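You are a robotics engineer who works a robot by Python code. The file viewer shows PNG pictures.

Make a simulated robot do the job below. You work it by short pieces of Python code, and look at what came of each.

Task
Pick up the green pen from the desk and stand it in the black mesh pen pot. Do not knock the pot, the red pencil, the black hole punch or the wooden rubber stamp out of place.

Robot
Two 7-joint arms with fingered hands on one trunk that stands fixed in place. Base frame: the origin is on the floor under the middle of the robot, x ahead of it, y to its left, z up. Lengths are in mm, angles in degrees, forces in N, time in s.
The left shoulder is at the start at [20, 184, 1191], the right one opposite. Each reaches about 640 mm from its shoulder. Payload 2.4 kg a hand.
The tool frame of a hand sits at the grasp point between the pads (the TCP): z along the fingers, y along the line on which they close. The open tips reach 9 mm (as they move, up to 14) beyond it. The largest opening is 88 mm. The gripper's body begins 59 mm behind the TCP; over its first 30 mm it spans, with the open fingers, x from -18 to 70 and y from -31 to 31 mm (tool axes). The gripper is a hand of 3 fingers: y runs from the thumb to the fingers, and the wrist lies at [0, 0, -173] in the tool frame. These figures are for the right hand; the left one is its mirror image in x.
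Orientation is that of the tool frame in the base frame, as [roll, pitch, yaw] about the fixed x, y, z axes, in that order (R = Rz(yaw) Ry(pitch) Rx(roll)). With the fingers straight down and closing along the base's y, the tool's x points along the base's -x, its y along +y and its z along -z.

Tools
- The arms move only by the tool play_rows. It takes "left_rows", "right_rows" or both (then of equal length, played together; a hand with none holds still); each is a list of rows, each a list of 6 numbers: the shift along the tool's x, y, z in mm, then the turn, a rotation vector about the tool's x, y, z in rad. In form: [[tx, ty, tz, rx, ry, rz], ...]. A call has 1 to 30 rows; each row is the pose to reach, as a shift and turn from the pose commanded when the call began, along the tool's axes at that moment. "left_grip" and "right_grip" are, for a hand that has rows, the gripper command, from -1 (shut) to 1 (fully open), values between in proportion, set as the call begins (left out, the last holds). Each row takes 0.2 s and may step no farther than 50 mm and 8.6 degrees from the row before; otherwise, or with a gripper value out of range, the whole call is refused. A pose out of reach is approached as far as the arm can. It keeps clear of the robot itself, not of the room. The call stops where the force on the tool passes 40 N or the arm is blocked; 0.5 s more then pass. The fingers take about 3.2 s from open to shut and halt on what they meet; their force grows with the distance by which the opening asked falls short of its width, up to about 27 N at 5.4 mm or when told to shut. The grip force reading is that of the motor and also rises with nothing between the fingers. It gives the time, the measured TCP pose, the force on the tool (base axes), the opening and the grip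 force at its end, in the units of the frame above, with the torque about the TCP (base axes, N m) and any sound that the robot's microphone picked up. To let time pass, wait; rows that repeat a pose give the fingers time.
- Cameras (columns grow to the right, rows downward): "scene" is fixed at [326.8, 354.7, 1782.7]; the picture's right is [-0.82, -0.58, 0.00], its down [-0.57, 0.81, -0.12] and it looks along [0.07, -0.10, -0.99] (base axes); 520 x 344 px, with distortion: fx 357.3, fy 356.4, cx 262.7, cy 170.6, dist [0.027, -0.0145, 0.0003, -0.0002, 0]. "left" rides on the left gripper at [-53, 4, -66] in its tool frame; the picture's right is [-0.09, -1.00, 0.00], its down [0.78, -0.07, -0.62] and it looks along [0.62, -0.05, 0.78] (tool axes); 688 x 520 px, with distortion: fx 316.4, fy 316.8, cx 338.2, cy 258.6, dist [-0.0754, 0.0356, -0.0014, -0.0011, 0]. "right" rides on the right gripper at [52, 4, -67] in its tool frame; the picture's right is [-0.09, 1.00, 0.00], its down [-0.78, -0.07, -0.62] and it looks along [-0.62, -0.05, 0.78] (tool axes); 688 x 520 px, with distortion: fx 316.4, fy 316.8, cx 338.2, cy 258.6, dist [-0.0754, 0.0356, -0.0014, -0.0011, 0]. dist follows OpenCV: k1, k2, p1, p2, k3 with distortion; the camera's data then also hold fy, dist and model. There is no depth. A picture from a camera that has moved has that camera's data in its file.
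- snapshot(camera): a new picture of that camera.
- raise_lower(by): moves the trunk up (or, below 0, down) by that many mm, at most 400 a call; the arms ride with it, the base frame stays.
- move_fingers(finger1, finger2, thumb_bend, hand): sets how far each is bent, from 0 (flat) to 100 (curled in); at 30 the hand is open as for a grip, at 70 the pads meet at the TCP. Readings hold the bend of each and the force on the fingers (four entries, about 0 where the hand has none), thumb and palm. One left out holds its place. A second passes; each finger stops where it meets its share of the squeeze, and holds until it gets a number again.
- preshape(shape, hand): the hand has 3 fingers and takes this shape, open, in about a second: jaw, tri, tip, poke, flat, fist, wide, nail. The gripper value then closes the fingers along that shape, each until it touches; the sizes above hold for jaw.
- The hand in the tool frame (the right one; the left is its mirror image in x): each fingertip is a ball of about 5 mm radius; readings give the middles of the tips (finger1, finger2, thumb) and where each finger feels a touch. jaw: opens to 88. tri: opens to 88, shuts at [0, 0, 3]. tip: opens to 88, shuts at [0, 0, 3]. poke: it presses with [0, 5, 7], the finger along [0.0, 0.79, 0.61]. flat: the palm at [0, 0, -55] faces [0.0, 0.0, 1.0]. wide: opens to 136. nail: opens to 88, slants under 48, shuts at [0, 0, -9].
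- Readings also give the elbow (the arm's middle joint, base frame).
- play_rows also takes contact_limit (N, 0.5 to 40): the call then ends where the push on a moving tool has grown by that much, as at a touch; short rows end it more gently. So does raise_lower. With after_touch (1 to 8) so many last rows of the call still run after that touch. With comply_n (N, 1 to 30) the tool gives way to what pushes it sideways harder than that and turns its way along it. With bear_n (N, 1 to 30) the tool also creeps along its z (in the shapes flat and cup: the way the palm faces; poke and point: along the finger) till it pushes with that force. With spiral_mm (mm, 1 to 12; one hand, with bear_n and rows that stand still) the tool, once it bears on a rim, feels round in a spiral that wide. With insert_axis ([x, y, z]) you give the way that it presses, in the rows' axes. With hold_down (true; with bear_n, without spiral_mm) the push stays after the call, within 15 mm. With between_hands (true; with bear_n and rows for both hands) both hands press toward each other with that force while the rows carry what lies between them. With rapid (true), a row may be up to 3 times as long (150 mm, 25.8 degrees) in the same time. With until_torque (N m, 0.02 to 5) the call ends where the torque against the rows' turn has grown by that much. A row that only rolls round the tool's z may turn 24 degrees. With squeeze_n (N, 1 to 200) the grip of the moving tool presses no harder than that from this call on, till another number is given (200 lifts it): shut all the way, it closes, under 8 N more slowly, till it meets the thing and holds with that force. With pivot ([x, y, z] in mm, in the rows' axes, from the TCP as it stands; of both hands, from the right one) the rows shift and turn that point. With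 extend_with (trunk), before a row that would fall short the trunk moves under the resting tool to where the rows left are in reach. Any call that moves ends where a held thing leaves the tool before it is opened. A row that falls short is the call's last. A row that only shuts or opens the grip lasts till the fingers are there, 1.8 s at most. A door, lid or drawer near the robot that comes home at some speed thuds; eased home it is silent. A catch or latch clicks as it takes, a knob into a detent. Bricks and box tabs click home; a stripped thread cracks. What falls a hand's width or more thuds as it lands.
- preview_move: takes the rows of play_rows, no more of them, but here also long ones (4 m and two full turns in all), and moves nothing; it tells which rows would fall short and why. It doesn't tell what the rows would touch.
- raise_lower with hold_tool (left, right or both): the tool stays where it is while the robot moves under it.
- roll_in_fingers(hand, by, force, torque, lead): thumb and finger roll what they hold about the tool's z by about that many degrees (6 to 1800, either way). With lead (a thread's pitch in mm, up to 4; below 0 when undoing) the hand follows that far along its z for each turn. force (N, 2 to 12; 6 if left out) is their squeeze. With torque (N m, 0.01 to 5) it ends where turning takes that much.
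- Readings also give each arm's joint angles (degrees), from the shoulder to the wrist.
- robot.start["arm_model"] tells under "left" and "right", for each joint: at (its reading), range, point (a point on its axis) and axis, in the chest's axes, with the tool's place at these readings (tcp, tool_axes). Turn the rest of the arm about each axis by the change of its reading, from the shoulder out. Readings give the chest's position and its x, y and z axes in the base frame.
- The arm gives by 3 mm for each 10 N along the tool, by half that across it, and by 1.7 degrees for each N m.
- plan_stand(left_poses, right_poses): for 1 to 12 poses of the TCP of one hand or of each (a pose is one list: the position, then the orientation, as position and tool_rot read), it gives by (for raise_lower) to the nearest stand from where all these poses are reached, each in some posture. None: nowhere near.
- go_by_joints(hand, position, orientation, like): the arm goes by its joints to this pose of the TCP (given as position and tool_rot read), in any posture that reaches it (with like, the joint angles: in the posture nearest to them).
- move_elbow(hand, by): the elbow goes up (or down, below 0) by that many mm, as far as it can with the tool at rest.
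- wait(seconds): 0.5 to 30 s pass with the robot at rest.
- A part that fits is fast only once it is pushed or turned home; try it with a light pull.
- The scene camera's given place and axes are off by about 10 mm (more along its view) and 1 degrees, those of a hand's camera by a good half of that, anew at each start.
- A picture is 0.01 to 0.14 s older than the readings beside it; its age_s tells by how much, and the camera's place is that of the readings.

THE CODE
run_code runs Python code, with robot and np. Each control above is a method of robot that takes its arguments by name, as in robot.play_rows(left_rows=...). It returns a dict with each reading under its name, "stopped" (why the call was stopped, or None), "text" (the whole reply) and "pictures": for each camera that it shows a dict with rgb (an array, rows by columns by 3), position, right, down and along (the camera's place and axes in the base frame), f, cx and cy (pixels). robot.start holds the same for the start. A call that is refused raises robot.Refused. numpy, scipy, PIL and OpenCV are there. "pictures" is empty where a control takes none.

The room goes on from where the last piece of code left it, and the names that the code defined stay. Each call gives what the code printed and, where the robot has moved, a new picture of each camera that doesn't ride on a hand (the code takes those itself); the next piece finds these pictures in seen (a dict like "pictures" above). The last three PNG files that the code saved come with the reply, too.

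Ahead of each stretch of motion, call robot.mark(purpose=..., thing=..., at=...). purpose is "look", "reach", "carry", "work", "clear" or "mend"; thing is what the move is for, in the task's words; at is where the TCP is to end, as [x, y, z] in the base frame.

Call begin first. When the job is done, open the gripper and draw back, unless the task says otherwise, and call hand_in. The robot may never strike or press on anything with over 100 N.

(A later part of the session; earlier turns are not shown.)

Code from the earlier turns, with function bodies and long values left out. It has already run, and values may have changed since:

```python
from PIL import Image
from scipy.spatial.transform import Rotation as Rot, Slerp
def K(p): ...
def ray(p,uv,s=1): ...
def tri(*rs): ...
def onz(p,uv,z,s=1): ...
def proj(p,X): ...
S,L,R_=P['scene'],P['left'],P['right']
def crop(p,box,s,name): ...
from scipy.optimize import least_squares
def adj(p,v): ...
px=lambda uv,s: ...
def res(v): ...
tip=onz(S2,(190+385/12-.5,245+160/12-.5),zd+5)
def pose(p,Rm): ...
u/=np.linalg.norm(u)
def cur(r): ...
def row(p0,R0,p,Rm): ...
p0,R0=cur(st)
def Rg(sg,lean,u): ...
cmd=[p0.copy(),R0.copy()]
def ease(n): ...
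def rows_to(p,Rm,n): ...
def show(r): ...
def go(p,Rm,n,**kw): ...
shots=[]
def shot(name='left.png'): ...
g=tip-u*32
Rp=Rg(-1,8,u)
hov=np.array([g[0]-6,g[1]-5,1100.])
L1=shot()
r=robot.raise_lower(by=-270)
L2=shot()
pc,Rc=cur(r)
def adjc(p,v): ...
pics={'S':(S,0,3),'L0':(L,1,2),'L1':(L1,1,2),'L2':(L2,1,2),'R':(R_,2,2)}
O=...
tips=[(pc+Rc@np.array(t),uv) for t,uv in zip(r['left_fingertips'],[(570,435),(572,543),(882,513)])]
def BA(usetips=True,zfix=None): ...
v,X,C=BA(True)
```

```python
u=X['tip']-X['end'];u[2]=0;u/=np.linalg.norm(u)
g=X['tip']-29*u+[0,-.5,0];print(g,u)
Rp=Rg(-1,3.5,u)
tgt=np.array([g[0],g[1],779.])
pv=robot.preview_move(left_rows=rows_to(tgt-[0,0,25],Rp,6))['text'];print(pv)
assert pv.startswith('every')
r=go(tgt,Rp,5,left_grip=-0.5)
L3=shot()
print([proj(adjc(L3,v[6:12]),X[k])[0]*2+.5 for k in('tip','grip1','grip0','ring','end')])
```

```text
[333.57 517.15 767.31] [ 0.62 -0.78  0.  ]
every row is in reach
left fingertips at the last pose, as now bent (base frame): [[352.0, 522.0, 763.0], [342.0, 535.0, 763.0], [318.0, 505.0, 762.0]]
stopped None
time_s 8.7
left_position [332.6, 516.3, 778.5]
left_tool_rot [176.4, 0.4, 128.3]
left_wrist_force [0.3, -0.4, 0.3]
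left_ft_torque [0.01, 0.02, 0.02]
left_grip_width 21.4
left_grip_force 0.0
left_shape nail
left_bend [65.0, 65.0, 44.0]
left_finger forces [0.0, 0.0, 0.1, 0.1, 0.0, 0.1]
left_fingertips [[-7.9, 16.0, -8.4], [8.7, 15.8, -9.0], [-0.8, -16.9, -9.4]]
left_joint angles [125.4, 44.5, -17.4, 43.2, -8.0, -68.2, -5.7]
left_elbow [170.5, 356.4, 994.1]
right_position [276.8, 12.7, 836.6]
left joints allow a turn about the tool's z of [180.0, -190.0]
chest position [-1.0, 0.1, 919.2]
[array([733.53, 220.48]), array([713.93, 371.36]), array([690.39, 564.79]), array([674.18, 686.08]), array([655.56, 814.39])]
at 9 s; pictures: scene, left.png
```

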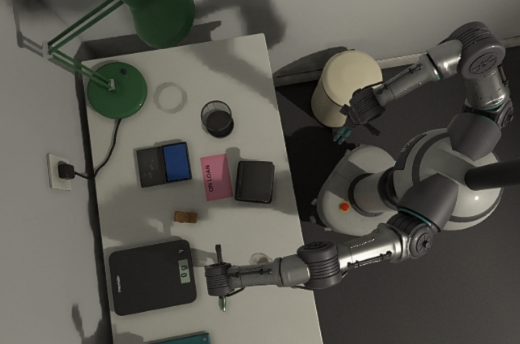

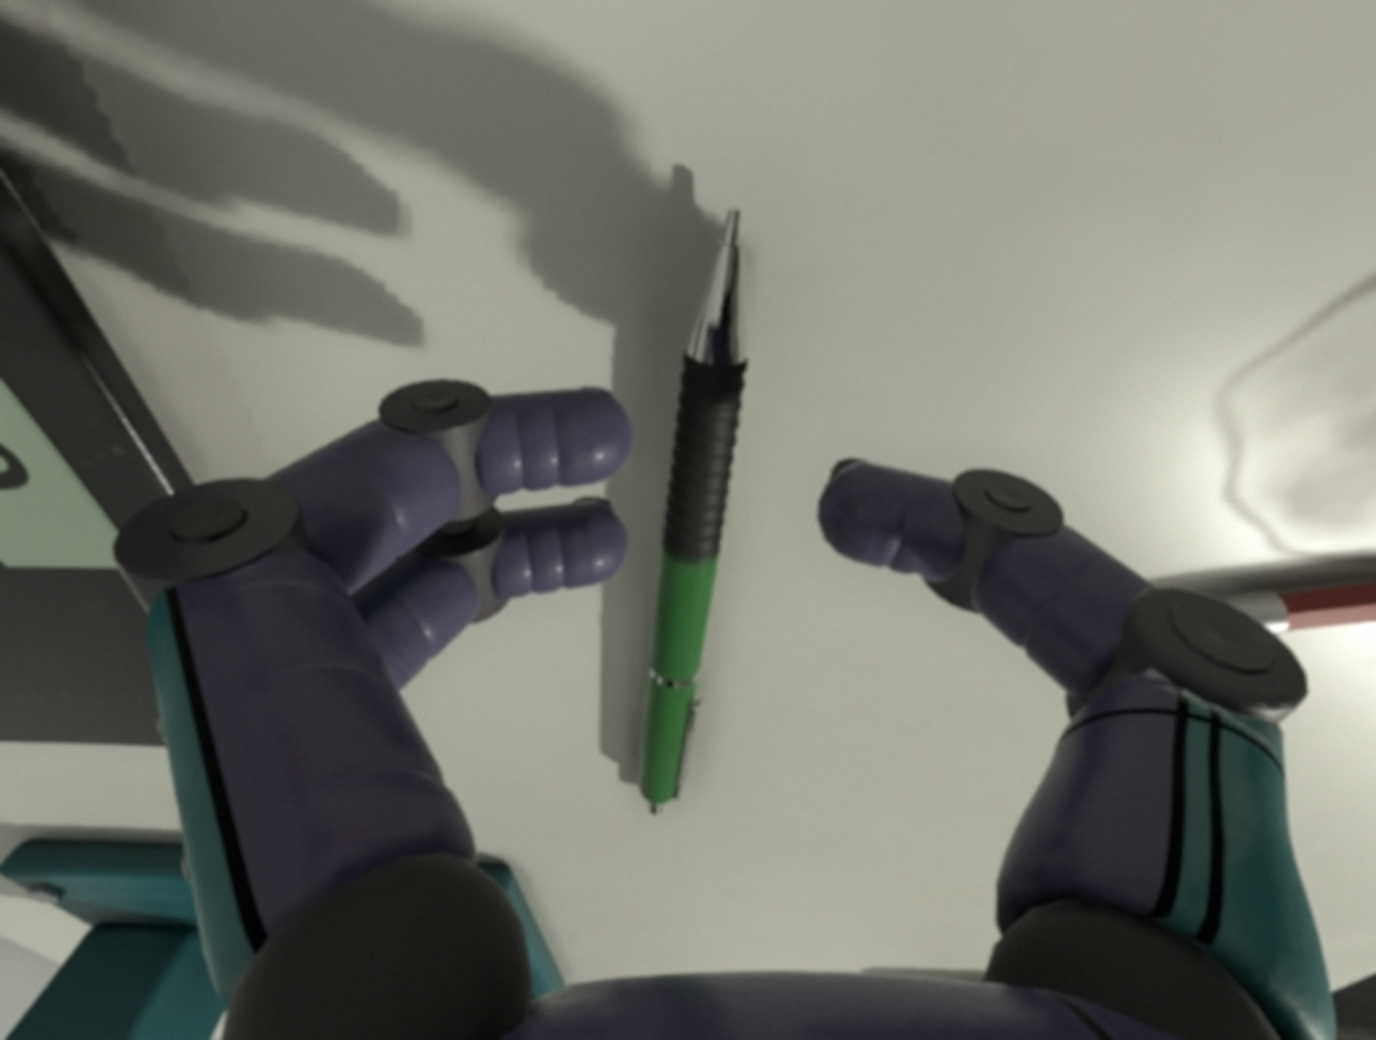

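```python
yh=Rp[:,1].copy();yh[2]=0
pa,Ra=cmd
rows=[row(pa,Ra,np.array([g[0],g[1],z])+yh*1.7,Rp) for z in (774,769,765,762,760,758,756,754,752,750)]
r=robot.play_rows(left_rows=rows,contact_limit=2.5);show(r);print(r['text'][:300])
L4=shot()
```

```text
stopped stopped in row 8 (left hand): the force on the tool changed by as much as was asked; the commanded pose now lies on the row's line, as far along as the tool got
time_s 10.8
left_position [335.6, 518.6, 757.3]
left_tool_rot [176.4, 0.3, 128.3]
left_wrist_force [0.0, -0.5, 0.3]
left_ft_torque [0.01, 0.02, 0.01]
left_grip_width 21.5
left_grip_force 0.1
left_shape nail
left_bend [65.0, 65.0, 43.0]
left_finger forces [0.1, 0.0, 0.0, 0.1, 1.0, 0.0]
left_fingertips [[-7.9, 16.0, -8.4], [8.7, 15.8, -9.0], [-0.8, -16.9, -9.4]]
left_touch [None, None, [0.1, -16.4, -4.1]]
left_joint angles [121.2, 45.3, -15.5, 42.1, -7.0, -66.1, -6.1]
left_elbow [173.1, 358.4, 984.7]
right_position [275.8, 12.0, 836.4]
left joints allow a turn about the tool's z of [180.0, -190.0]
chest position [-1.0, 0.1, 919.2]
time_s: 10.8
left_position: [335.6, 518.6, 757.3]
left_tool_rot: [176.4, 0.3, 128.3]
left_wrist_force: [0.0, -0.5, 0.3]
left_ft_torque: [0.01, 0.02, 0.01]
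left_grip_width: 21.5
left_grip_force: 0.1
left_shape: nail
left_bend: [65.0, 65.0, 43.0]
left_finger forces: [0.1, 0.0, 0.0, 0.1, 1.0, 0.0]
left
at 11 s; pictures: scene, left.png
```

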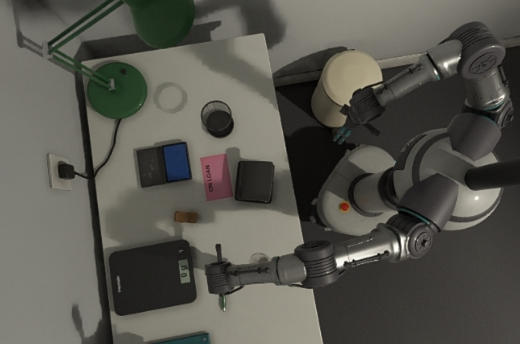

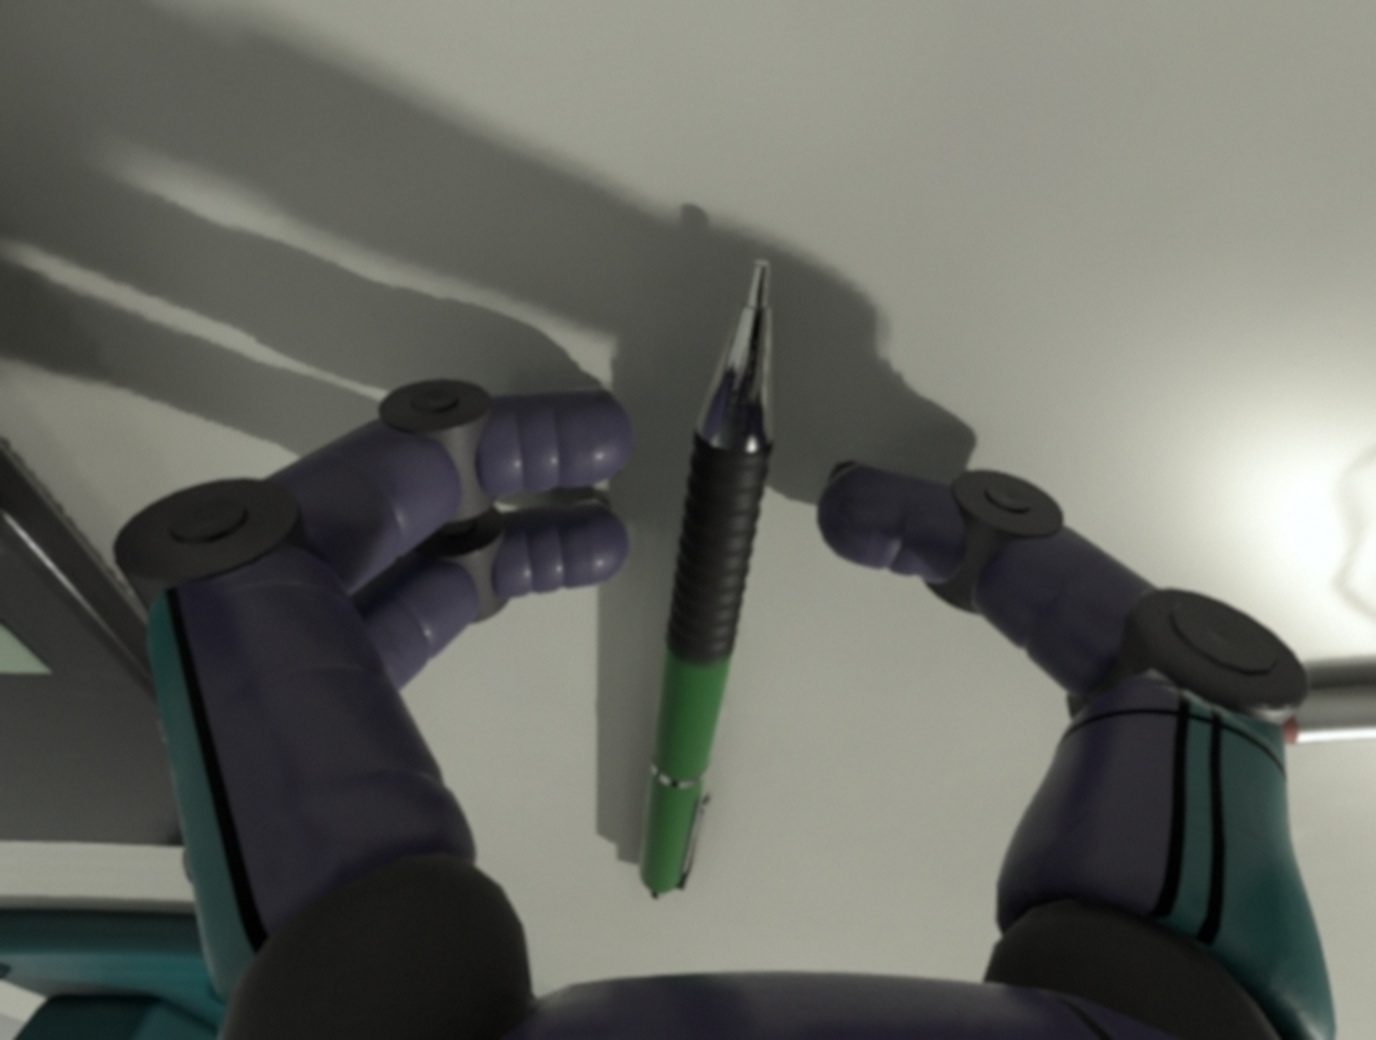

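```python
r=robot.play_rows(left_rows=[[3,0,0,0,0,0]]*6,left_grip=-1,squeeze_n=6,bear_n=3);show(r)
L5=shot()
```

```text
stopped None
time_s 12.5
left_position [330.7, 521.5, 756.2]
left_tool_rot [176.4, 0.3, 128.3]
left_wrist_force [0.5, -0.9, 0.2]
left_mean force [-0.22, 0.02, 0.66]
left_ft_torque [0.01, -0.03, -0.04]
left_grip_width 5.3
left_grip_force 6.7
left_shape nail
left_bend [74.0, 74.0, 98.0]
left_finger forces [2.2, 2.8, 0.0, 0.0, 4.9, 0.1]
left_fingertips [[-8.2, 6.4, -9.2], [7.9, 6.9, -9.3], [0.7, -10.3, -10.2]]
left_touch [[-6.4, 2.9, -7.9], [8.1, 3.0, -8.0], [0.6, -6.1, -9.0]]
left_joint angles [121.3, 45.7, -15.6, 42.2, -7.1, -65.9, -6.5]
left_elbow [171.0, 358.9, 982.6]
right_position [275.8, 12.0, 836.4]
left joints allow a turn about the tool's z of [180.0, -190.0]
chest position [-1.0, 0.1, 919.2]
at 12 s; pictures: scene, left.png
```

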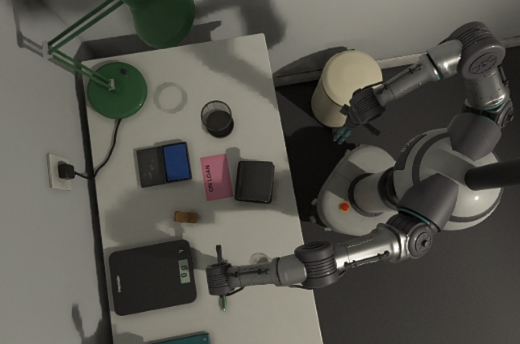

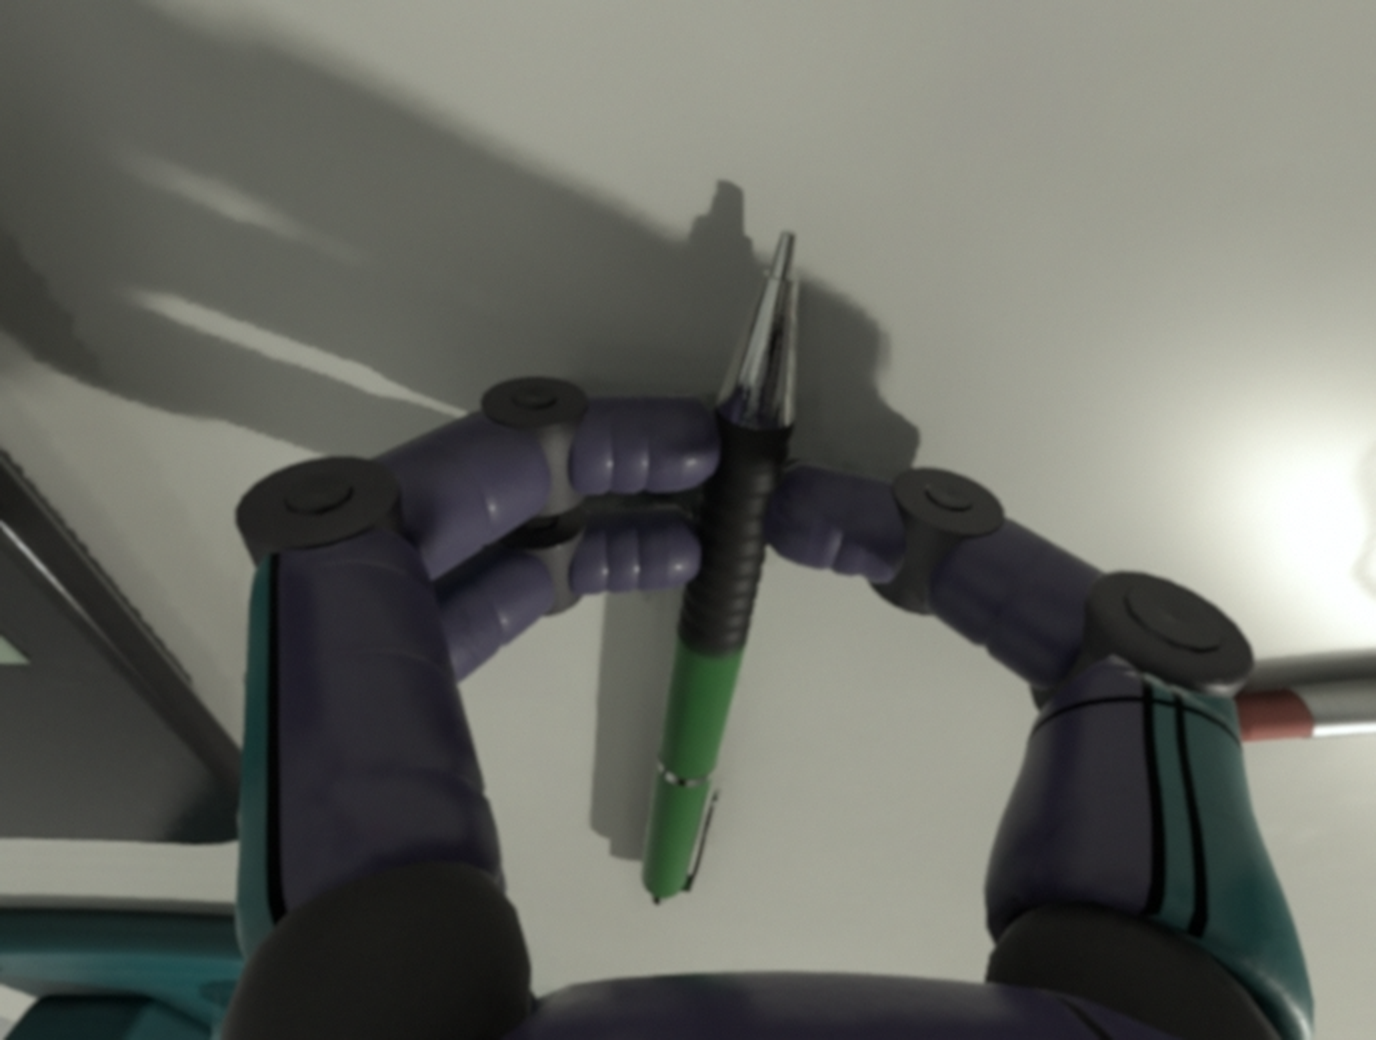

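```python
v,X,C=BA(True,760.3)
robot.mark(purpose='carry',thing='green pen',at=[585.,188.,868.])
pa,Ra=cur(r);Ra=Rp
rows=[row(pa,Ra,pa+[0,0,z],Rp) for z in (5,13,21,30,40)]
r=robot.play_rows(left_rows=rows);show(r)
cmd[:]=[pa+[0,0,40],Rp]
L6=shot()
```

```text
15.213747256276468 71 [[ 2.4  -7.11  8.07  0.51  0.58  0.25]
 [-4.96  5.11  2.73 -0.18  0.23  0.21]
 [ 1.79  1.13 -4.29 -0.37  0.36  0.12]] 760.8708889884992 [0.85 0.72 0.88 1.52]
{'end': [263.7, 606.2, 766.4], 'ring': [299.5, 560.6, 769.2], 'grip0': [319.3, 535.7, 769.0], 'grip1': [340.4, 509.4, 768.7], 'tip': [351.4, 495.2, 765.8], 'eraser': [247.0, 492.8, 765.7], 'ptip': [155.1, 346.3, 764.9], 'lcd1': [443.5, 568.9, 778.4], 'lcd2': [426.1, 551.2, 778.8], 'lcd3': [383.4, 593.6, 779.4], 'lcd4': [401.0, 611.4, 778.6], 'screw1': [266.3, 690.8, 774.8], 'screw2': [198.3, 757.4, 775.6], 'badge': [148.6, 824.5, 764.0], 'card': [478.6, 393.2, 761.0], 'corner': [636.1, -110.1, 761.0], 'ink2': [650.5, 467.6, 766.4], 'potbase': [577.8, 192.2, 764.7], 'rim': [579.6, 191.1, 850.4], 'stamp': [499.4, 463.5, 818.6], 'btn': [893.3, 227.7, 779.3]}
stopped None
time_s 13.9
left_position [331.4, 520.3, 795.2]
left_tool_rot [176.4, 0.4, 128.3]
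left_wrist_force [-0.5, -0.3, -0.4]
left_ft_torque [0.0, -0.02, -0.04]
left_grip_width 4.9
left_grip_force 5.7
left_shape nail
left_bend [75.0, 74.0, 98.0]
left_finger forces [2.6, 2.3, 0.0, 0.1, 4.7, 0.0]
left_fingertips [[-8.2, 6.4, -9.2], [7.7, 6.3, -8.1], [0.7, -10.3, -10.2]]
left_touch [[-7.7, 3.0, -8.0], [8.2, 2.8, -7.5], [-0.5, -5.1, -8.8]]
left_joint angles [126.7, 44.2, -18.0, 40.4, -8.2, -71.8, -6.1]
left_elbow [169.1, 355.8, 998.4]
right_position [275.8, 12.1, 836.4]
left joints allow a turn about the tool's z of [180.0, -190.0]
chest position [-0.9, 0.2, 919.2]
at 14 s; pictures: scene, left.png
```

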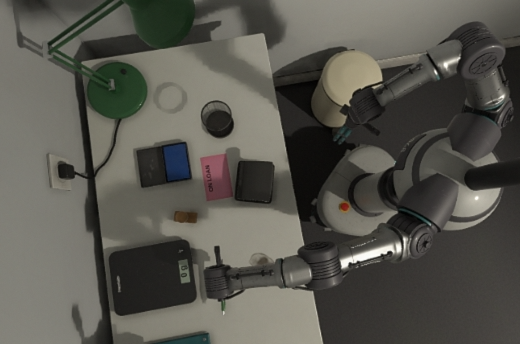

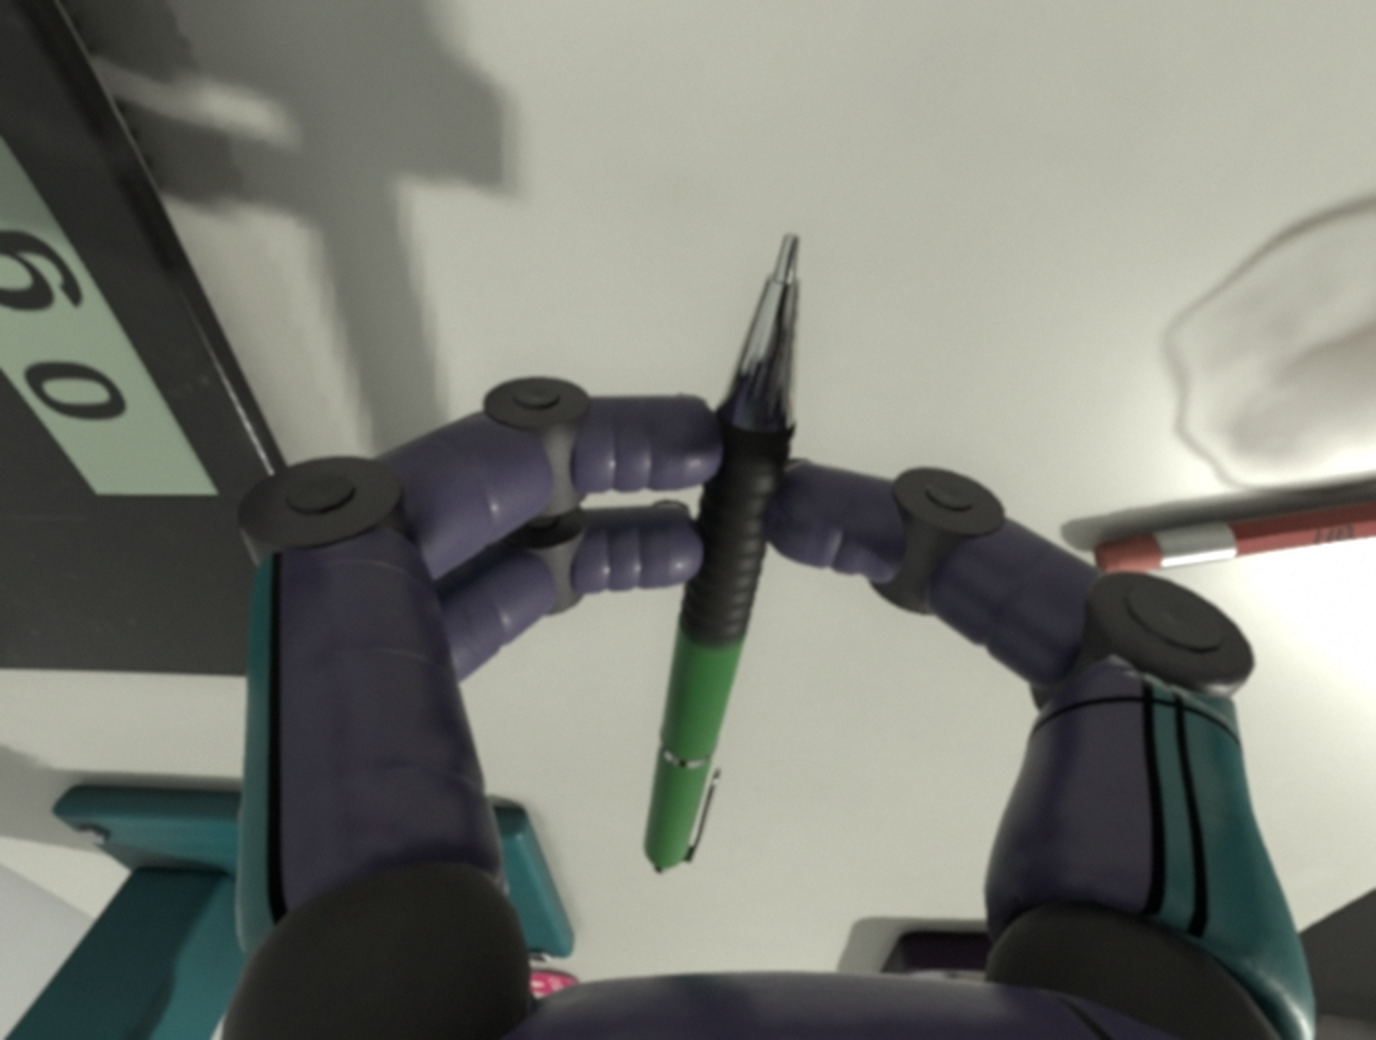

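```python
def pen_end(pic,r,uv,Lg=111.5):
    pc,Rc=cur(r);o,d=ray(adjc(pic,v[6:12]),uv,2);o=Rc.T@(o-pc);d=Rc.T@d;c=np.array([0,-1.5,-8])
    b=d@(o-c);t=-b+np.sqrt(b*b-((o-c)@(o-c)-Lg**2));return o+t*d
E=pen_end(L6,r,(659,870));print(E)
def Rh(psi,pd):
    psi,pd=np.radians([psi,pd]);h=np.array([np.cos(psi),np.sin(psi),0]);k=np.array([0,0,1.])
    z=h*np.cos(pd)-k*np.sin(pd);x=-h*np.sin(pd)-k*np.cos(pd);return np.c_[x,np.cross(z,x),z]
pot=np.array([579.,191.5,850.5])
Rf=Rh(-22,18);hd=np.array([np.cos(np.radians(-22)),np.sin(np.radians(-22)),0])
pf=pot+[0,0,28]-hd*5-Rf@E
pa,Ra=cmd
sl=Slerp([0,1],Rot.from_matrix([Ra,Rf]))
c1=pa+[15,-50,140];c2=pf+[-70,130,10]
rows=[]
for t in ease(19):
    p=(1-t)**3*pa+3*t*(1-t)**2*c1+3*t*t*(1-t)*c2+t**3*pf;Rm=sl(t).as_matrix()
    w=p-173*Rm[:,2];print(p,p+Rm@E,w,np.linalg.norm(w-[19,184,919]).round())
    rows.append(row(pa,Ra,p,Rm))
print(robot.preview_move(left_rows=rows)['text'])
R1=robot.snapshot(camera='right')['pictures']['right'];Image.fromarray(R1['rgb']).resize((1376,1040),Image.LANCZOS).save('right.png')
for z in(1000,1050,1100,1150,1200):print(z,onz(C['S'],(490,145),z,3),onz(C['S'],(585,30),z,3),onz(C['S'],(395,50),z,3))
```

```text
[111.37  -0.03  -2.8 ]
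[331.1  520.28 799.55] [261.53 607.28 801.24] [321.47 514.8  972.2 ] 451.0
[332.59 516.55 808.95] [262.22 602.9  807.47] [319.13 514.13 981.4 ] 451.0
[336.01 510.   823.2 ] [264.52 595.19 816.74] [316.46 512.32 995.08] 450.0
[342.37 500.18 840.99] [269.7  583.6  827.97] [ 314.75  508.55 1011.57] 449.0
[352.57 486.67 860.95] [278.93 567.61 840.08] [ 315.18  502.02 1029.16] 448.0
[367.16 469.23 881.77] [293.02 546.9  852.06] [ 318.66  492.1  1046.25] 448.0
[386.2  447.89 902.27] [312.28 521.45 863.08] [ 325.64  478.4  1061.42] 448.0
[409.23 423.01 921.45] [336.38 491.63 872.52] [ 336.09  460.87 1073.58] 448.0
[435.32 395.22 938.54] [364.48 458.19 879.99] [ 349.52  439.8  1082.  ] 449.0
[463.15 365.42 953.01] [395.28 422.16 885.3 ] [ 365.09  415.8  1086.34] 449.0
[491.25 334.69 964.6 ] [427.18 384.83 888.49] [ 381.72  389.75 1086.67] 449.0
[518.14 304.2  973.26] [458.55 347.59 889.73] [ 398.26  362.74 1083.4 ] 450.0
[542.53 275.08 979.16] [487.82 311.88 889.37] [ 413.66  335.94 1077.23] 452.0
[563.46 248.41 982.68] [513.74 279.02 887.81] [ 427.08  310.56 1069.09] 453.0
[580.38 225.13 984.32] [535.44 250.21 885.52] [ 438.    287.73 1060.07] 454.0
[593.14 206.   984.65] [552.42 226.44 882.99] [ 446.24  268.5  1051.29] 455.0
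[601.92 191.65 984.29] [564.56 208.55 880.7 ] [ 451.87  253.8  1043.87] 456.0
[607.05 182.64 983.78] [571.88 197.29 879.09] [ 455.13  244.43 1038.83] 456.0
[608.76 179.51 983.55] [574.36 193.37 878.5 ] [ 456.21  241.15 1037.01] 456.0
every row is in reach
left fingertips at the last pose, as now bent (base frame): [[607.0, 187.0, 994.0], [603.0, 189.0, 978.0], [598.0, 174.0, 987.0]]
1000 [ 729.04  158.78 1000.  ] [ 725.73   41.95 1000.  ] [ 833.72  139.47 1000.  ]
1050 [ 703.28  170.9  1050.  ] [ 700.19   61.6  1050.  ] [ 801.21  152.83 1050.  ]
1100 [ 677.52  183.02 1100.  ] [ 674.64   81.25 1100.  ] [ 768.7  166.2 1100. ]
1150 [ 651.76  195.14 1150.  ] [ 649.1  100.9 1150. ] [ 736.19  179.56 1150.  ]
1200 [ 626.    207.26 1200.  ] [ 623.55  120.55 1200.  ] [ 703.69  192.92 1200.  ]
at 14 s; pictures: scene, right.png
```

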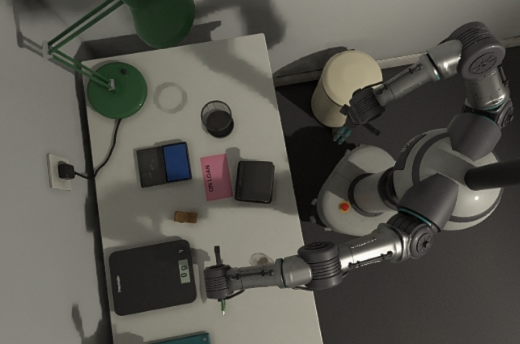

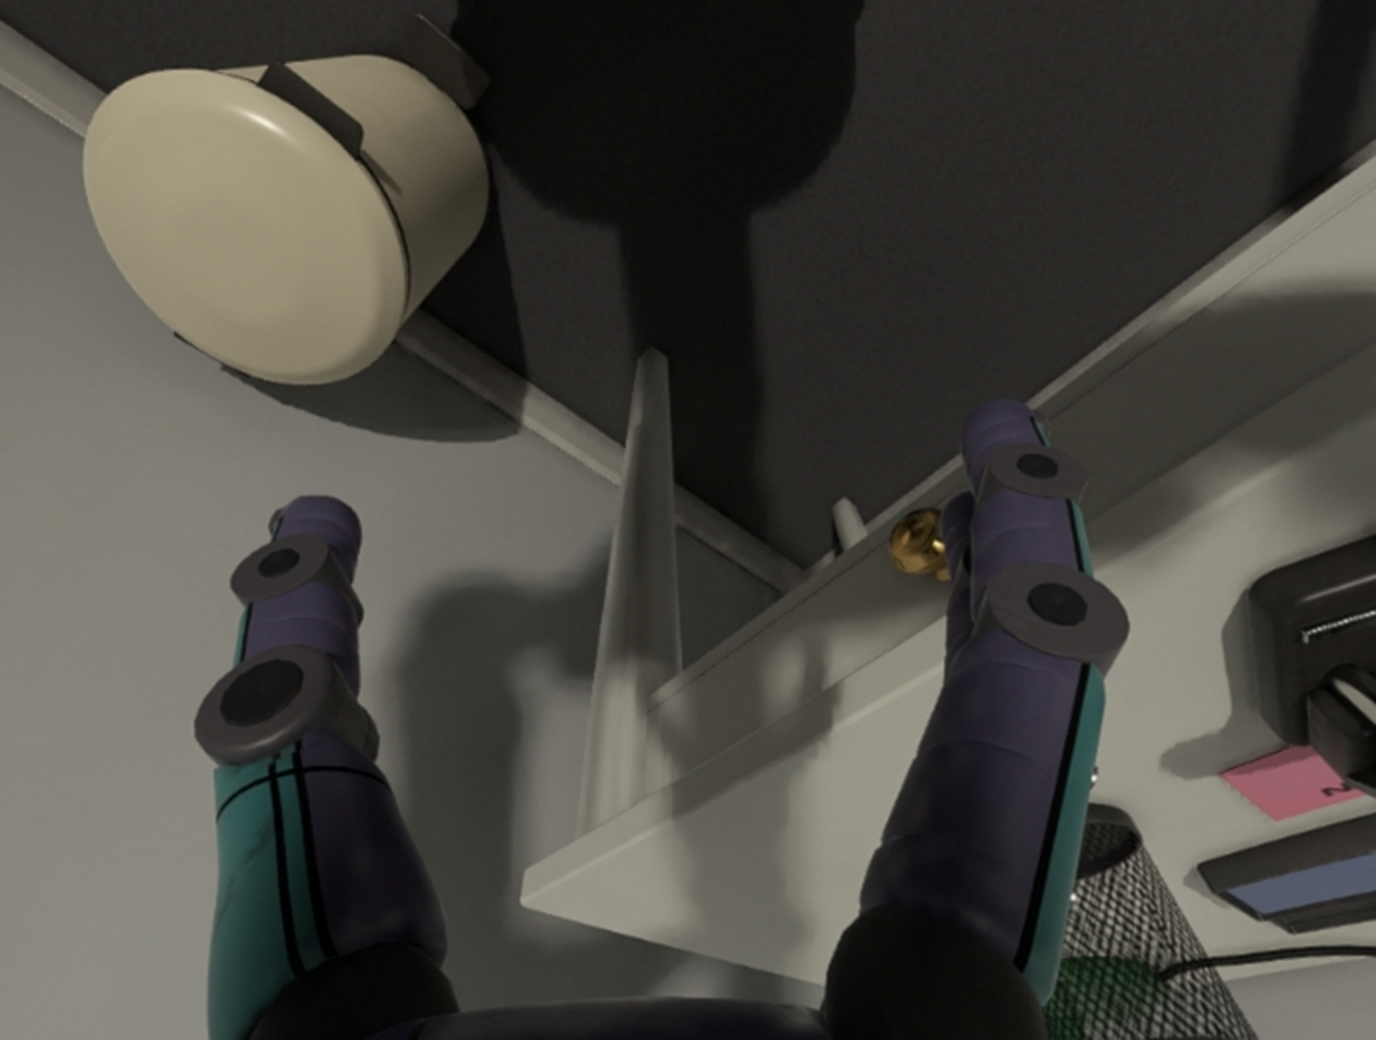

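```python
psi=-16;Rf=Rh(psi,18);hd=np.array([np.cos(np.radians(psi)),np.sin(np.radians(psi)),0])
pf=pot+[0,0,28]-hd*5-Rf@E
sl=Slerp([0,1],Rot.from_matrix([Ra,Rf]))
c1=pa+[10,-55,140];c2=pf+[-70,125,10]
rows=[]
for t in ease(18):
    p=(1-t)**3*pa+3*t*(1-t)**2*c1+3*t*t*(1-t)*c2+t**3*pf
    rows.append(row(pa,Ra,p,sl(t).as_matrix()))
pv=robot.preview_move(left_rows=rows)['text'];print(pv,pf);assert pv.startswith('every')
r=robot.play_rows(left_rows=rows);show(r)
cmd[:]=[pf,Rf]
L7=shot()
```

```text
every row is in reach
left fingertips at the last pose, as now bent (base frame): [[607.0, 190.0, 994.0], [603.0, 192.0, 978.0], [599.0, 175.0, 987.0]] [609.85 182.69 983.55]
stopped stopped in row 6 (left hand): the held thing left the tool; the commanded pose is now the measured one
time_s 15.3
left_position [356.1, 478.6, 867.5]
left_tool_rot [173.5, 13.3, 133.6]
left_wrist_force [0.3, -0.7, 0.2]
left_ft_torque [0.0, -0.01, -0.05]
left_grip_width 0.0
left_grip_force 1.7
left_shape nail
left_bend [77.0, 77.0, 96.0]
left_finger forces [0.0, 0.0, 0.0, 0.0, 0.0, 0.0]
left_fingertips [[-8.5, 2.5, -9.1], [7.4, 3.9, -8.8], [-0.5, -5.0, -9.5]]
left_joint angles [142.1, 41.1, -18.9, 47.5, -4.0, -74.1, 2.4]
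left_elbow [146.6, 345.7, 1042.2]
right_position [275.8, 12.0, 836.4]
left joints allow a turn about the tool's z of [190.0, -190.0]
chest position [-1.0, -0.0, 919.2]
at 15 s; pictures: scene, left.png
```

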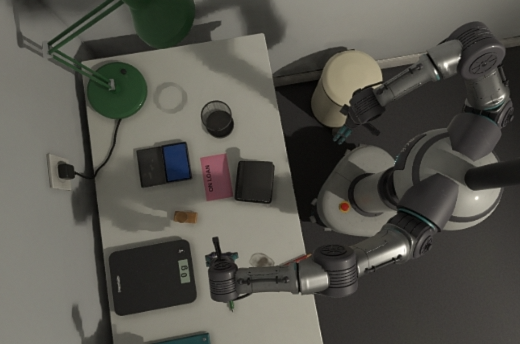

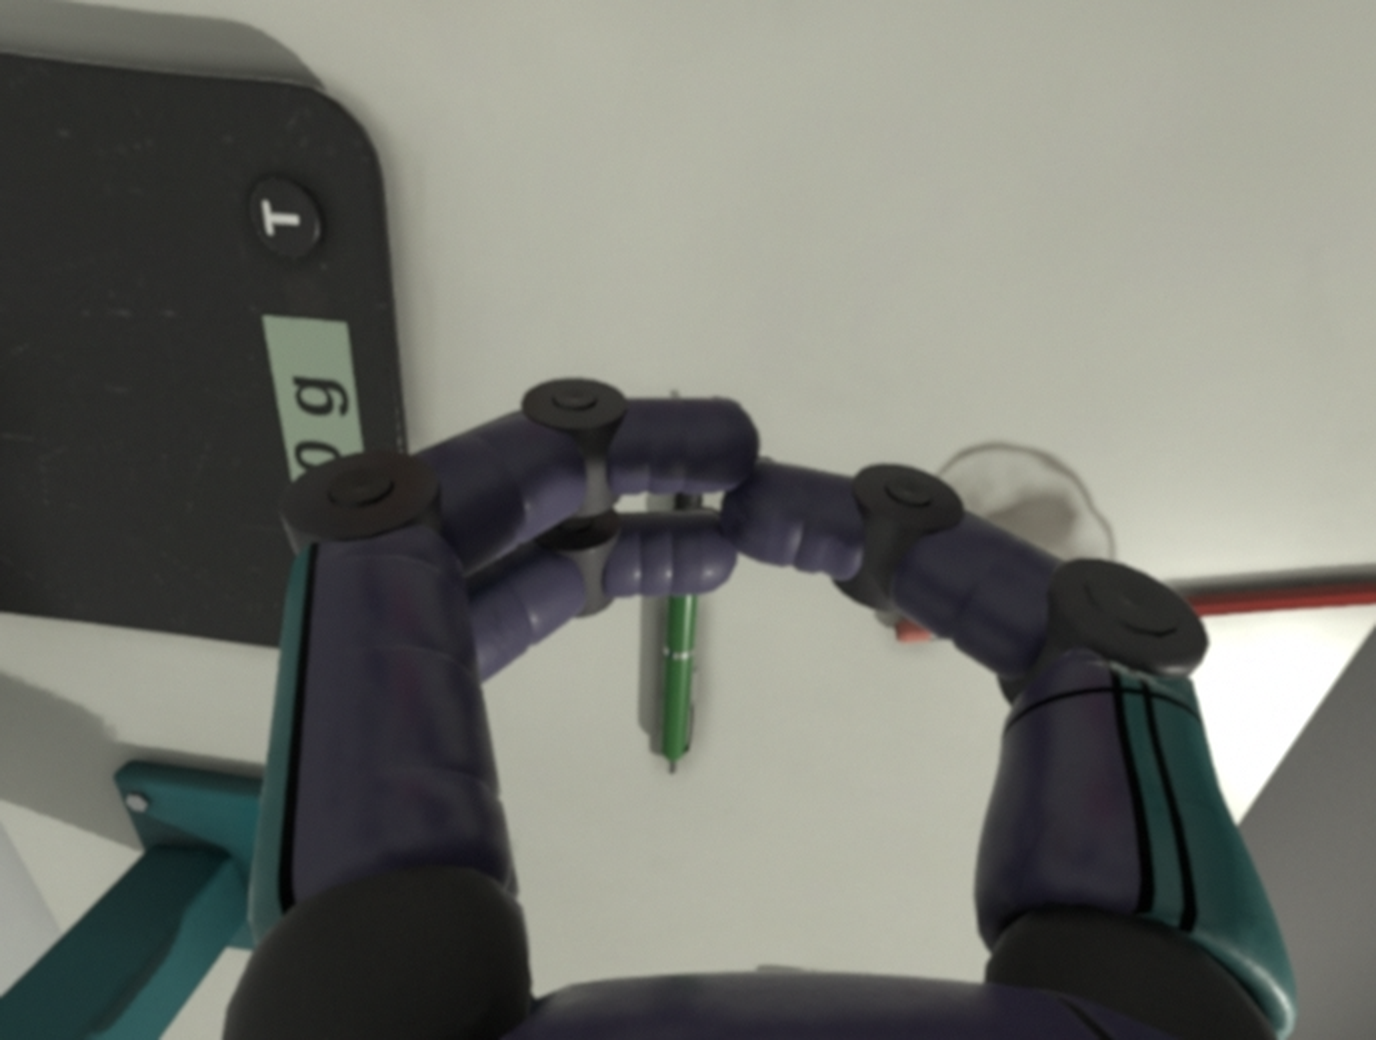

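```python
cmd[:]=cur(r)
A7=adjc(L7,v[6:12])
e=onz(A7,(672,772),765,2);rg=onz(A7,(678,656),768,2);k=onz(A7,(688,500),767,2)
u=k-e;u[2]=0;u/=np.linalg.norm(u);print(e,rg,k,u,np.linalg.norm(rg-e))
g=e+u*86;print(g,np.linalg.norm(g[:2]-[19,184]))
print('eraser',onz(A7,(897,634),765,2))
for lean in(0,1):
    print(robot.preview_move(left_rows=rows_to([g[0],g[1],775],Rg(-1,lean,u),8))['text'])
```

```text
[242.89 594.3  765.  ] [285.5  554.98 768.  ] [327.45 515.69 767.  ] [ 0.73 -0.68  0.  ] 58.05413675183865
[305.88 535.74 765.  ] 453.89701057297594
eraser [246.74 492.46 765.  ]
every row is in reach
left fingertips at the last pose, as now bent (base frame): [[312.0, 532.0, 783.0], [301.0, 544.0, 783.0], [302.0, 533.0, 784.0]]
every row is in reach
left fingertips at the last pose, as now bent (base frame): [[312.0, 532.0, 783.0], [301.0, 544.0, 783.0], [302.0, 532.0, 784.0]]
at 15 s; pictures: scene
```

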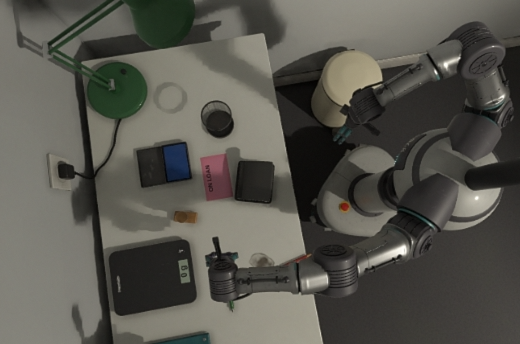

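```python
g=e+u*84
Rp=Rg(-1,0,u)
robot.mark(purpose='mend',thing='green pen',at=[float(g[0]),float(g[1]),756.])
r=go([g[0],g[1],774.],Rp,8,left_grip=-0.52)
L8=shot()
pc,Rc=cur(r)
print(proj(adjc(L8,v[6:12]),[e,g,e+141*u,[pc[0],pc[1],765]])*2+.5)
```

```text
stopped None
time_s 17.3
left_position [305.5, 536.0, 772.4]
left_tool_rot [-179.9, 0.2, 137.0]
left_wrist_force [0.2, -0.2, 0.5]
left_ft_torque [-0.04, -0.03, 0.0]
left_grip_width 19.6
left_grip_force 0.0
left_shape nail
left_bend [66.0, 66.0, 43.0]
left_finger forces [0.0, 0.0, 0.0, 0.1, 0.1, 0.0]
left_fingertips [[-8.0, 15.9, -8.1], [8.0, 15.8, -8.0], [0.4, -17.0, -9.0]]
left_joint angles [122.0, 48.4, -18.6, 36.5, -6.1, -74.4, -2.1]
left_elbow [162.7, 371.5, 981.3]
right_position [275.8, 12.1, 836.4]
left joints allow a turn about the tool's z of [180.0, -190.0]
chest position [-1.0, 0.2, 919.2]
[[ 667.46  773.76]
 [ 712.33  454.73]
 [ 788.96 -108.92]
 [ 714.16  445.2 ]]
at 17 s; pictures: scene, left.png
```

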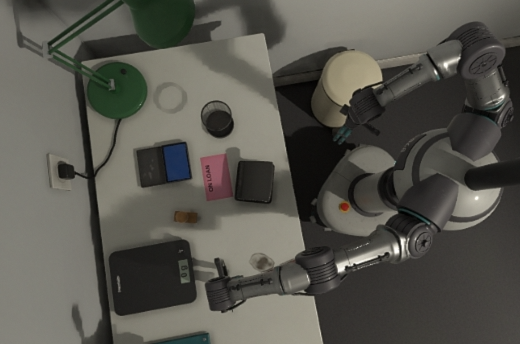

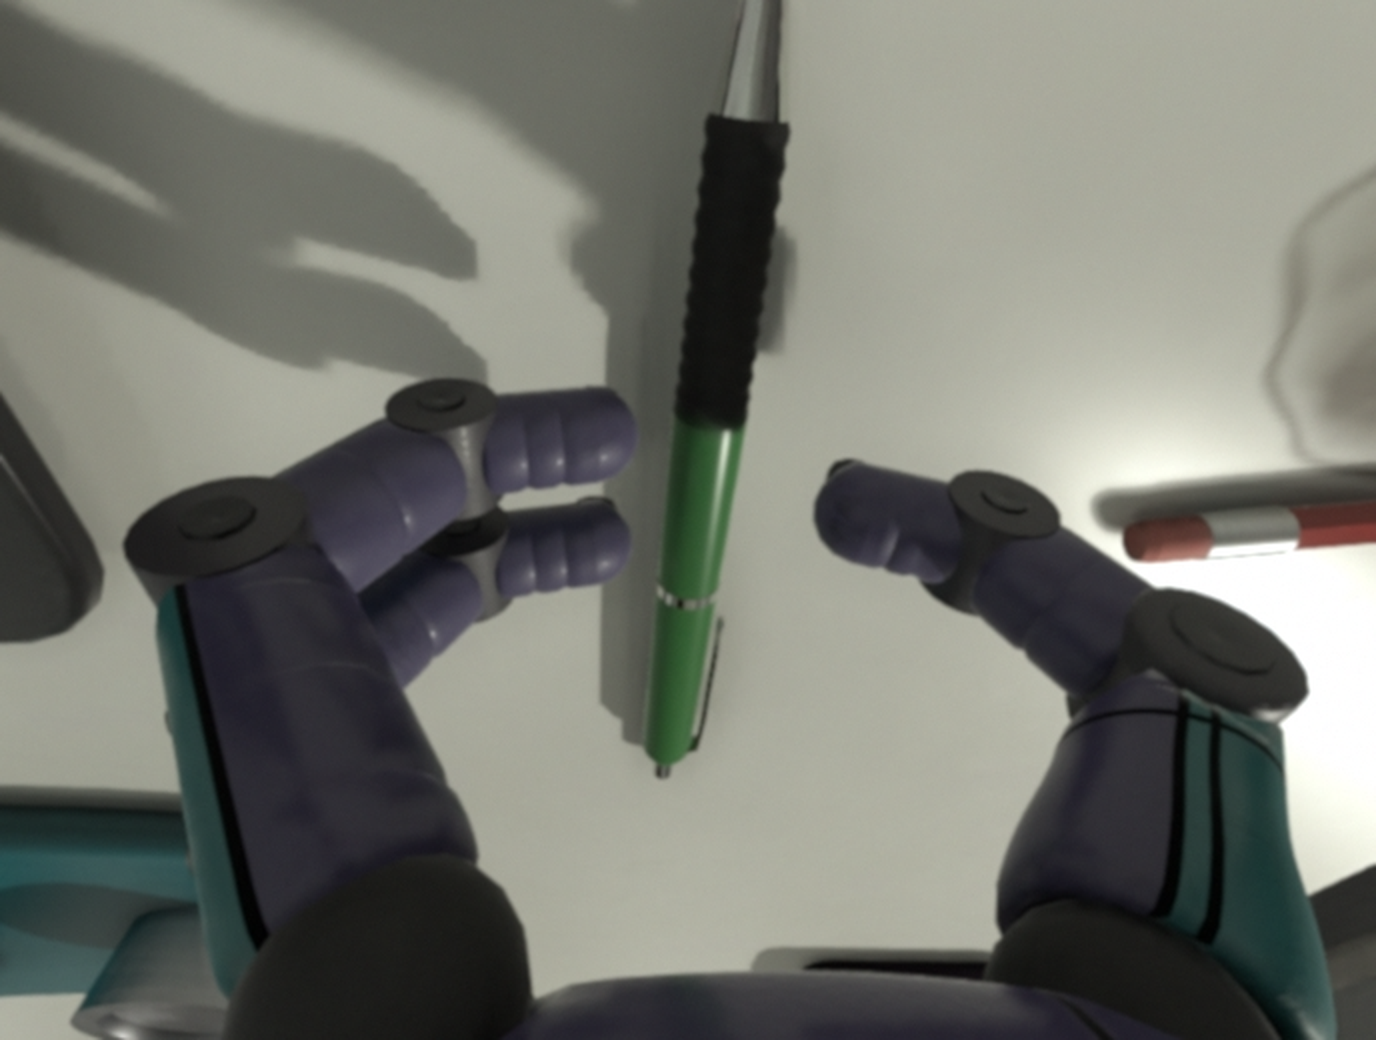

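```python
r=go(cmd[0]+Rp@[0,1.4,14.],Rp,4)
r=robot.play_rows(left_rows=[[0]*6]*7,bear_n=3);show(r)
if sum(r['left_finger forces'])>1.8:
    r=robot.play_rows(left_rows=[[0]*6]*6,left_grip=-1,squeeze_n=5,bear_n=3);show(r)
L9=shot()
```

```text
stopped None
time_s 18.4
left_position [306.0, 537.0, 758.6]
left_tool_rot [-180.0, 0.2, 137.0]
left_wrist_force [0.0, -0.5, -0.3]
left_ft_torque [0.01, 0.0, 0.05]
left_grip_width 19.6
left_grip_force 0.0
left_shape nail
left_bend [66.0, 66.0, 43.0]
left_finger forces [0.0, 0.0, 0.0, 0.1, 0.1, 0.0]
left_fingertips [[-8.0, 15.9, -8.1], [8.0, 15.8, -8.0], [0.4, -17.0, -9.0]]
left_joint angles [119.0, 49.0, -17.2, 35.7, -5.3, -73.0, -2.4]
left_elbow [164.6, 369.3, 972.5]
right_position [275.8, 12.1, 836.4]
left joints allow a turn about the tool's z of [180.0, -180.0]
chest position [-1.0, 0.2, 919.2]
stopped None
time_s 20.1
left_position [306.5, 537.7, 755.0]
left_tool_rot [-180.0, 0.2, 137.0]
left_wrist_force [-1.1, 0.5, 2.5]
left_mean force [-0.11, 0.02, 1.54]
left_ft_torque [-0.03, -0.01, 0.02]
left_grip_width 21.2
left_grip_force 0.0
left_shape nail
left_bend [66.0, 66.0, 44.0]
left_finger forces [0.6, 1.4, 0.0, 0.1, 0.9, 0.0]
left_fingertips [[-8.3, 16.4, -9.0], [8.3, 15.9, -9.2], [-0.6, -17.1, -10.9]]
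left_touch [[-6.6, 14.7, -3.3], [7.9, 14.0, -4.6], [0.2, -15.6, -4.6]]
left_joint angles [118.0, 49.2, -16.6, 34.8, -5.0, -73.1, -2.5]
left_elbow [164.2, 367.9, 968.7]
right_position [275.7, 11.9, 836.4]
left joints allow a turn about the tool's z of [180.0, -190.0]
chest position [-1.1, -0.0, 919.2]
stopped None
time_s 22.4
left_position [306.1, 538.0, 756.7]
left_tool_rot [-180.0, 0.2, 137.0]
left_wrist_force [-0.4, 0.7, 4.7]
left_mean force [0.32, 0.38, 2.91]
left_ft_torque [-0.01, 0.03, 0.0]
left_grip_width 6.6
left_grip_force 5.1
left_shape nail
left_bend [74.0, 74.0, 97.0]
left_finger forces [4.3, 3.0, 0.0, 0.1, 5.3, 0.0]
left_fingertips [[-7.8, 6.8, -8.6], [8.1, 6.8, -8.9], [0.2, -10.0, -9.7]]
left_touch [[-7.8, 5.2, -6.1], [8.4, 5.1, -8.2], [0.3, -6.8, -7.5]]
left_joint angles [118.3, 49.2, -16.8, 35.3, -5.1, -72.9, -2.6]
left_elbow [165.3, 371.8, 969.8]
right_position [275.7, 11.9, 836.4]
left joints allow a turn about the tool's z of [180.0, -190.0]
chest position [-1.1, -0.1, 919.2]
at 22 s; pictures: scene, left.png
```

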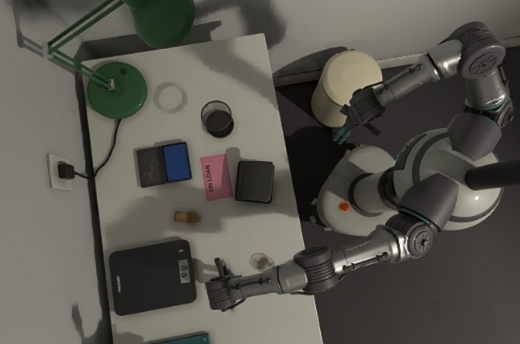

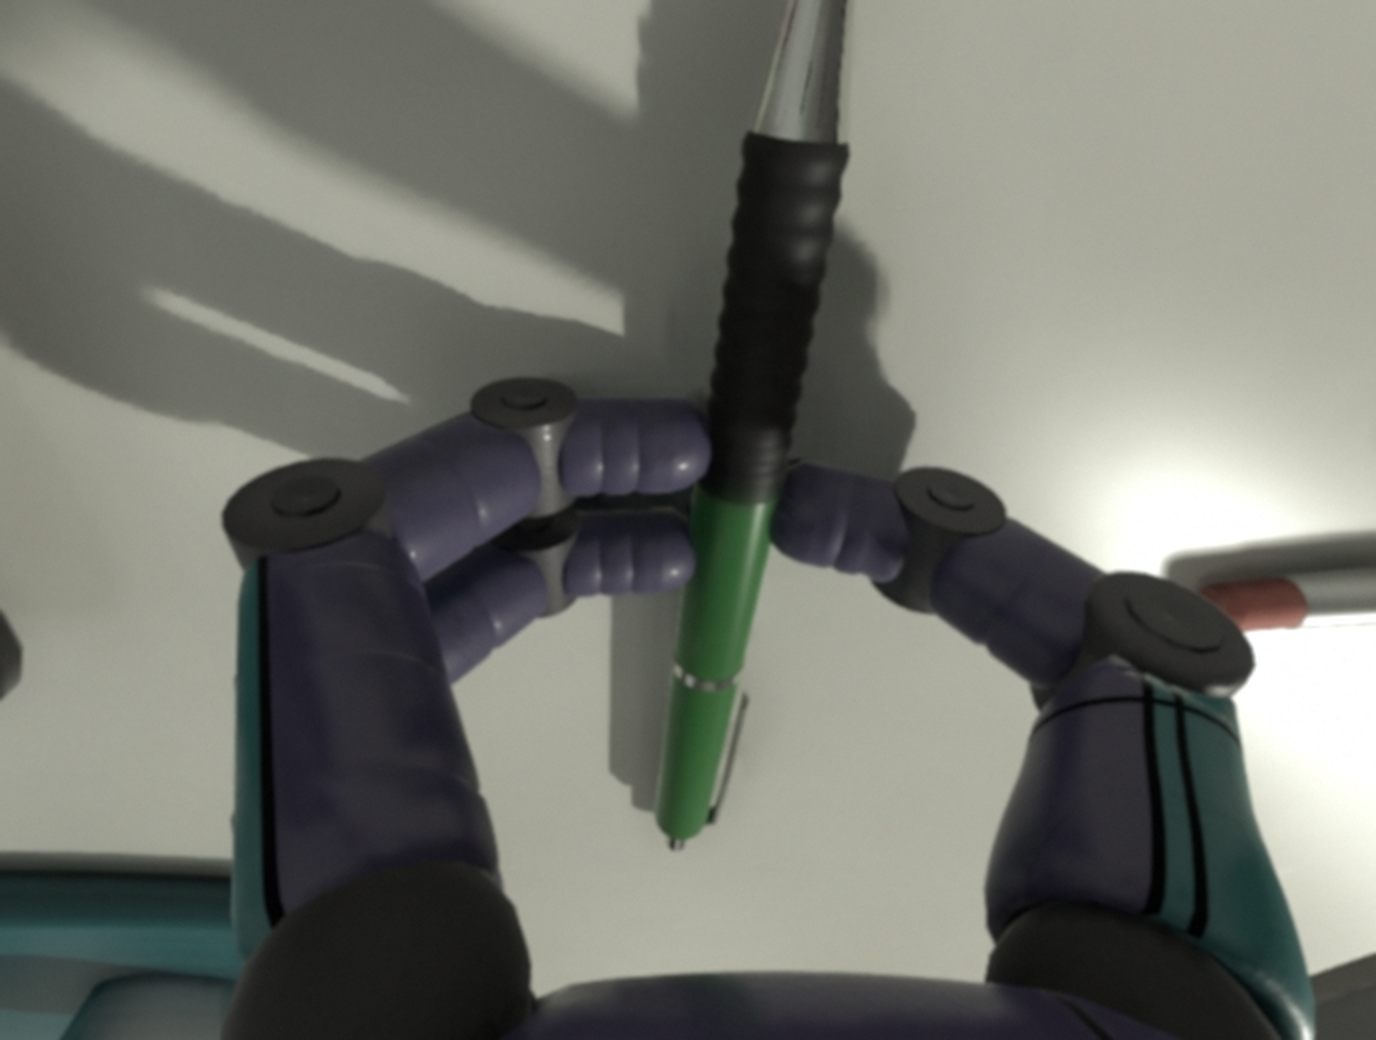

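```python
robot.mark(purpose='carry',thing='green pen',at=[595.,187.,868.])
pa,_=cur(r);Ra=Rp
rows=[row(pa,Ra,pa+[0,0,z],Rp) for z in (4,10,17,24,30)]
r=robot.play_rows(left_rows=rows);show(r)
cmd[:]=[cur(r)[0],Rp]
L10=shot()
```

```text
stopped None
time_s 23.8
left_position [306.3, 537.7, 784.9]
left_tool_rot [-180.0, 0.2, 137.0]
left_wrist_force [0.8, -0.2, 0.1]
left_ft_torque [0.01, 0.01, 0.05]
left_grip_width 6.6
left_grip_force 5.0
left_shape nail
left_bend [74.0, 74.0, 96.0]
left_finger forces [2.1, 1.9, 0.0, 0.0, 4.0, 0.0]
left_fingertips [[-7.8, 6.8, -8.6], [7.4, 7.3, -8.9], [0.2, -10.0, -9.7]]
left_touch [[-8.3, 3.6, -8.6], [7.7, 4.1, -8.5], [-0.9, -5.8, -9.0]]
left_joint angles [122.4, 48.2, -18.7, 33.9, -6.1, -77.3, -2.2]
left_elbow [164.7, 369.6, 982.1]
right_position [275.8, 12.1, 836.4]
left joints allow a turn about the tool's z of [180.0, -180.0]
chest position [-1.0, 0.1, 919.2]
at 24 s; pictures: scene, left.png
```

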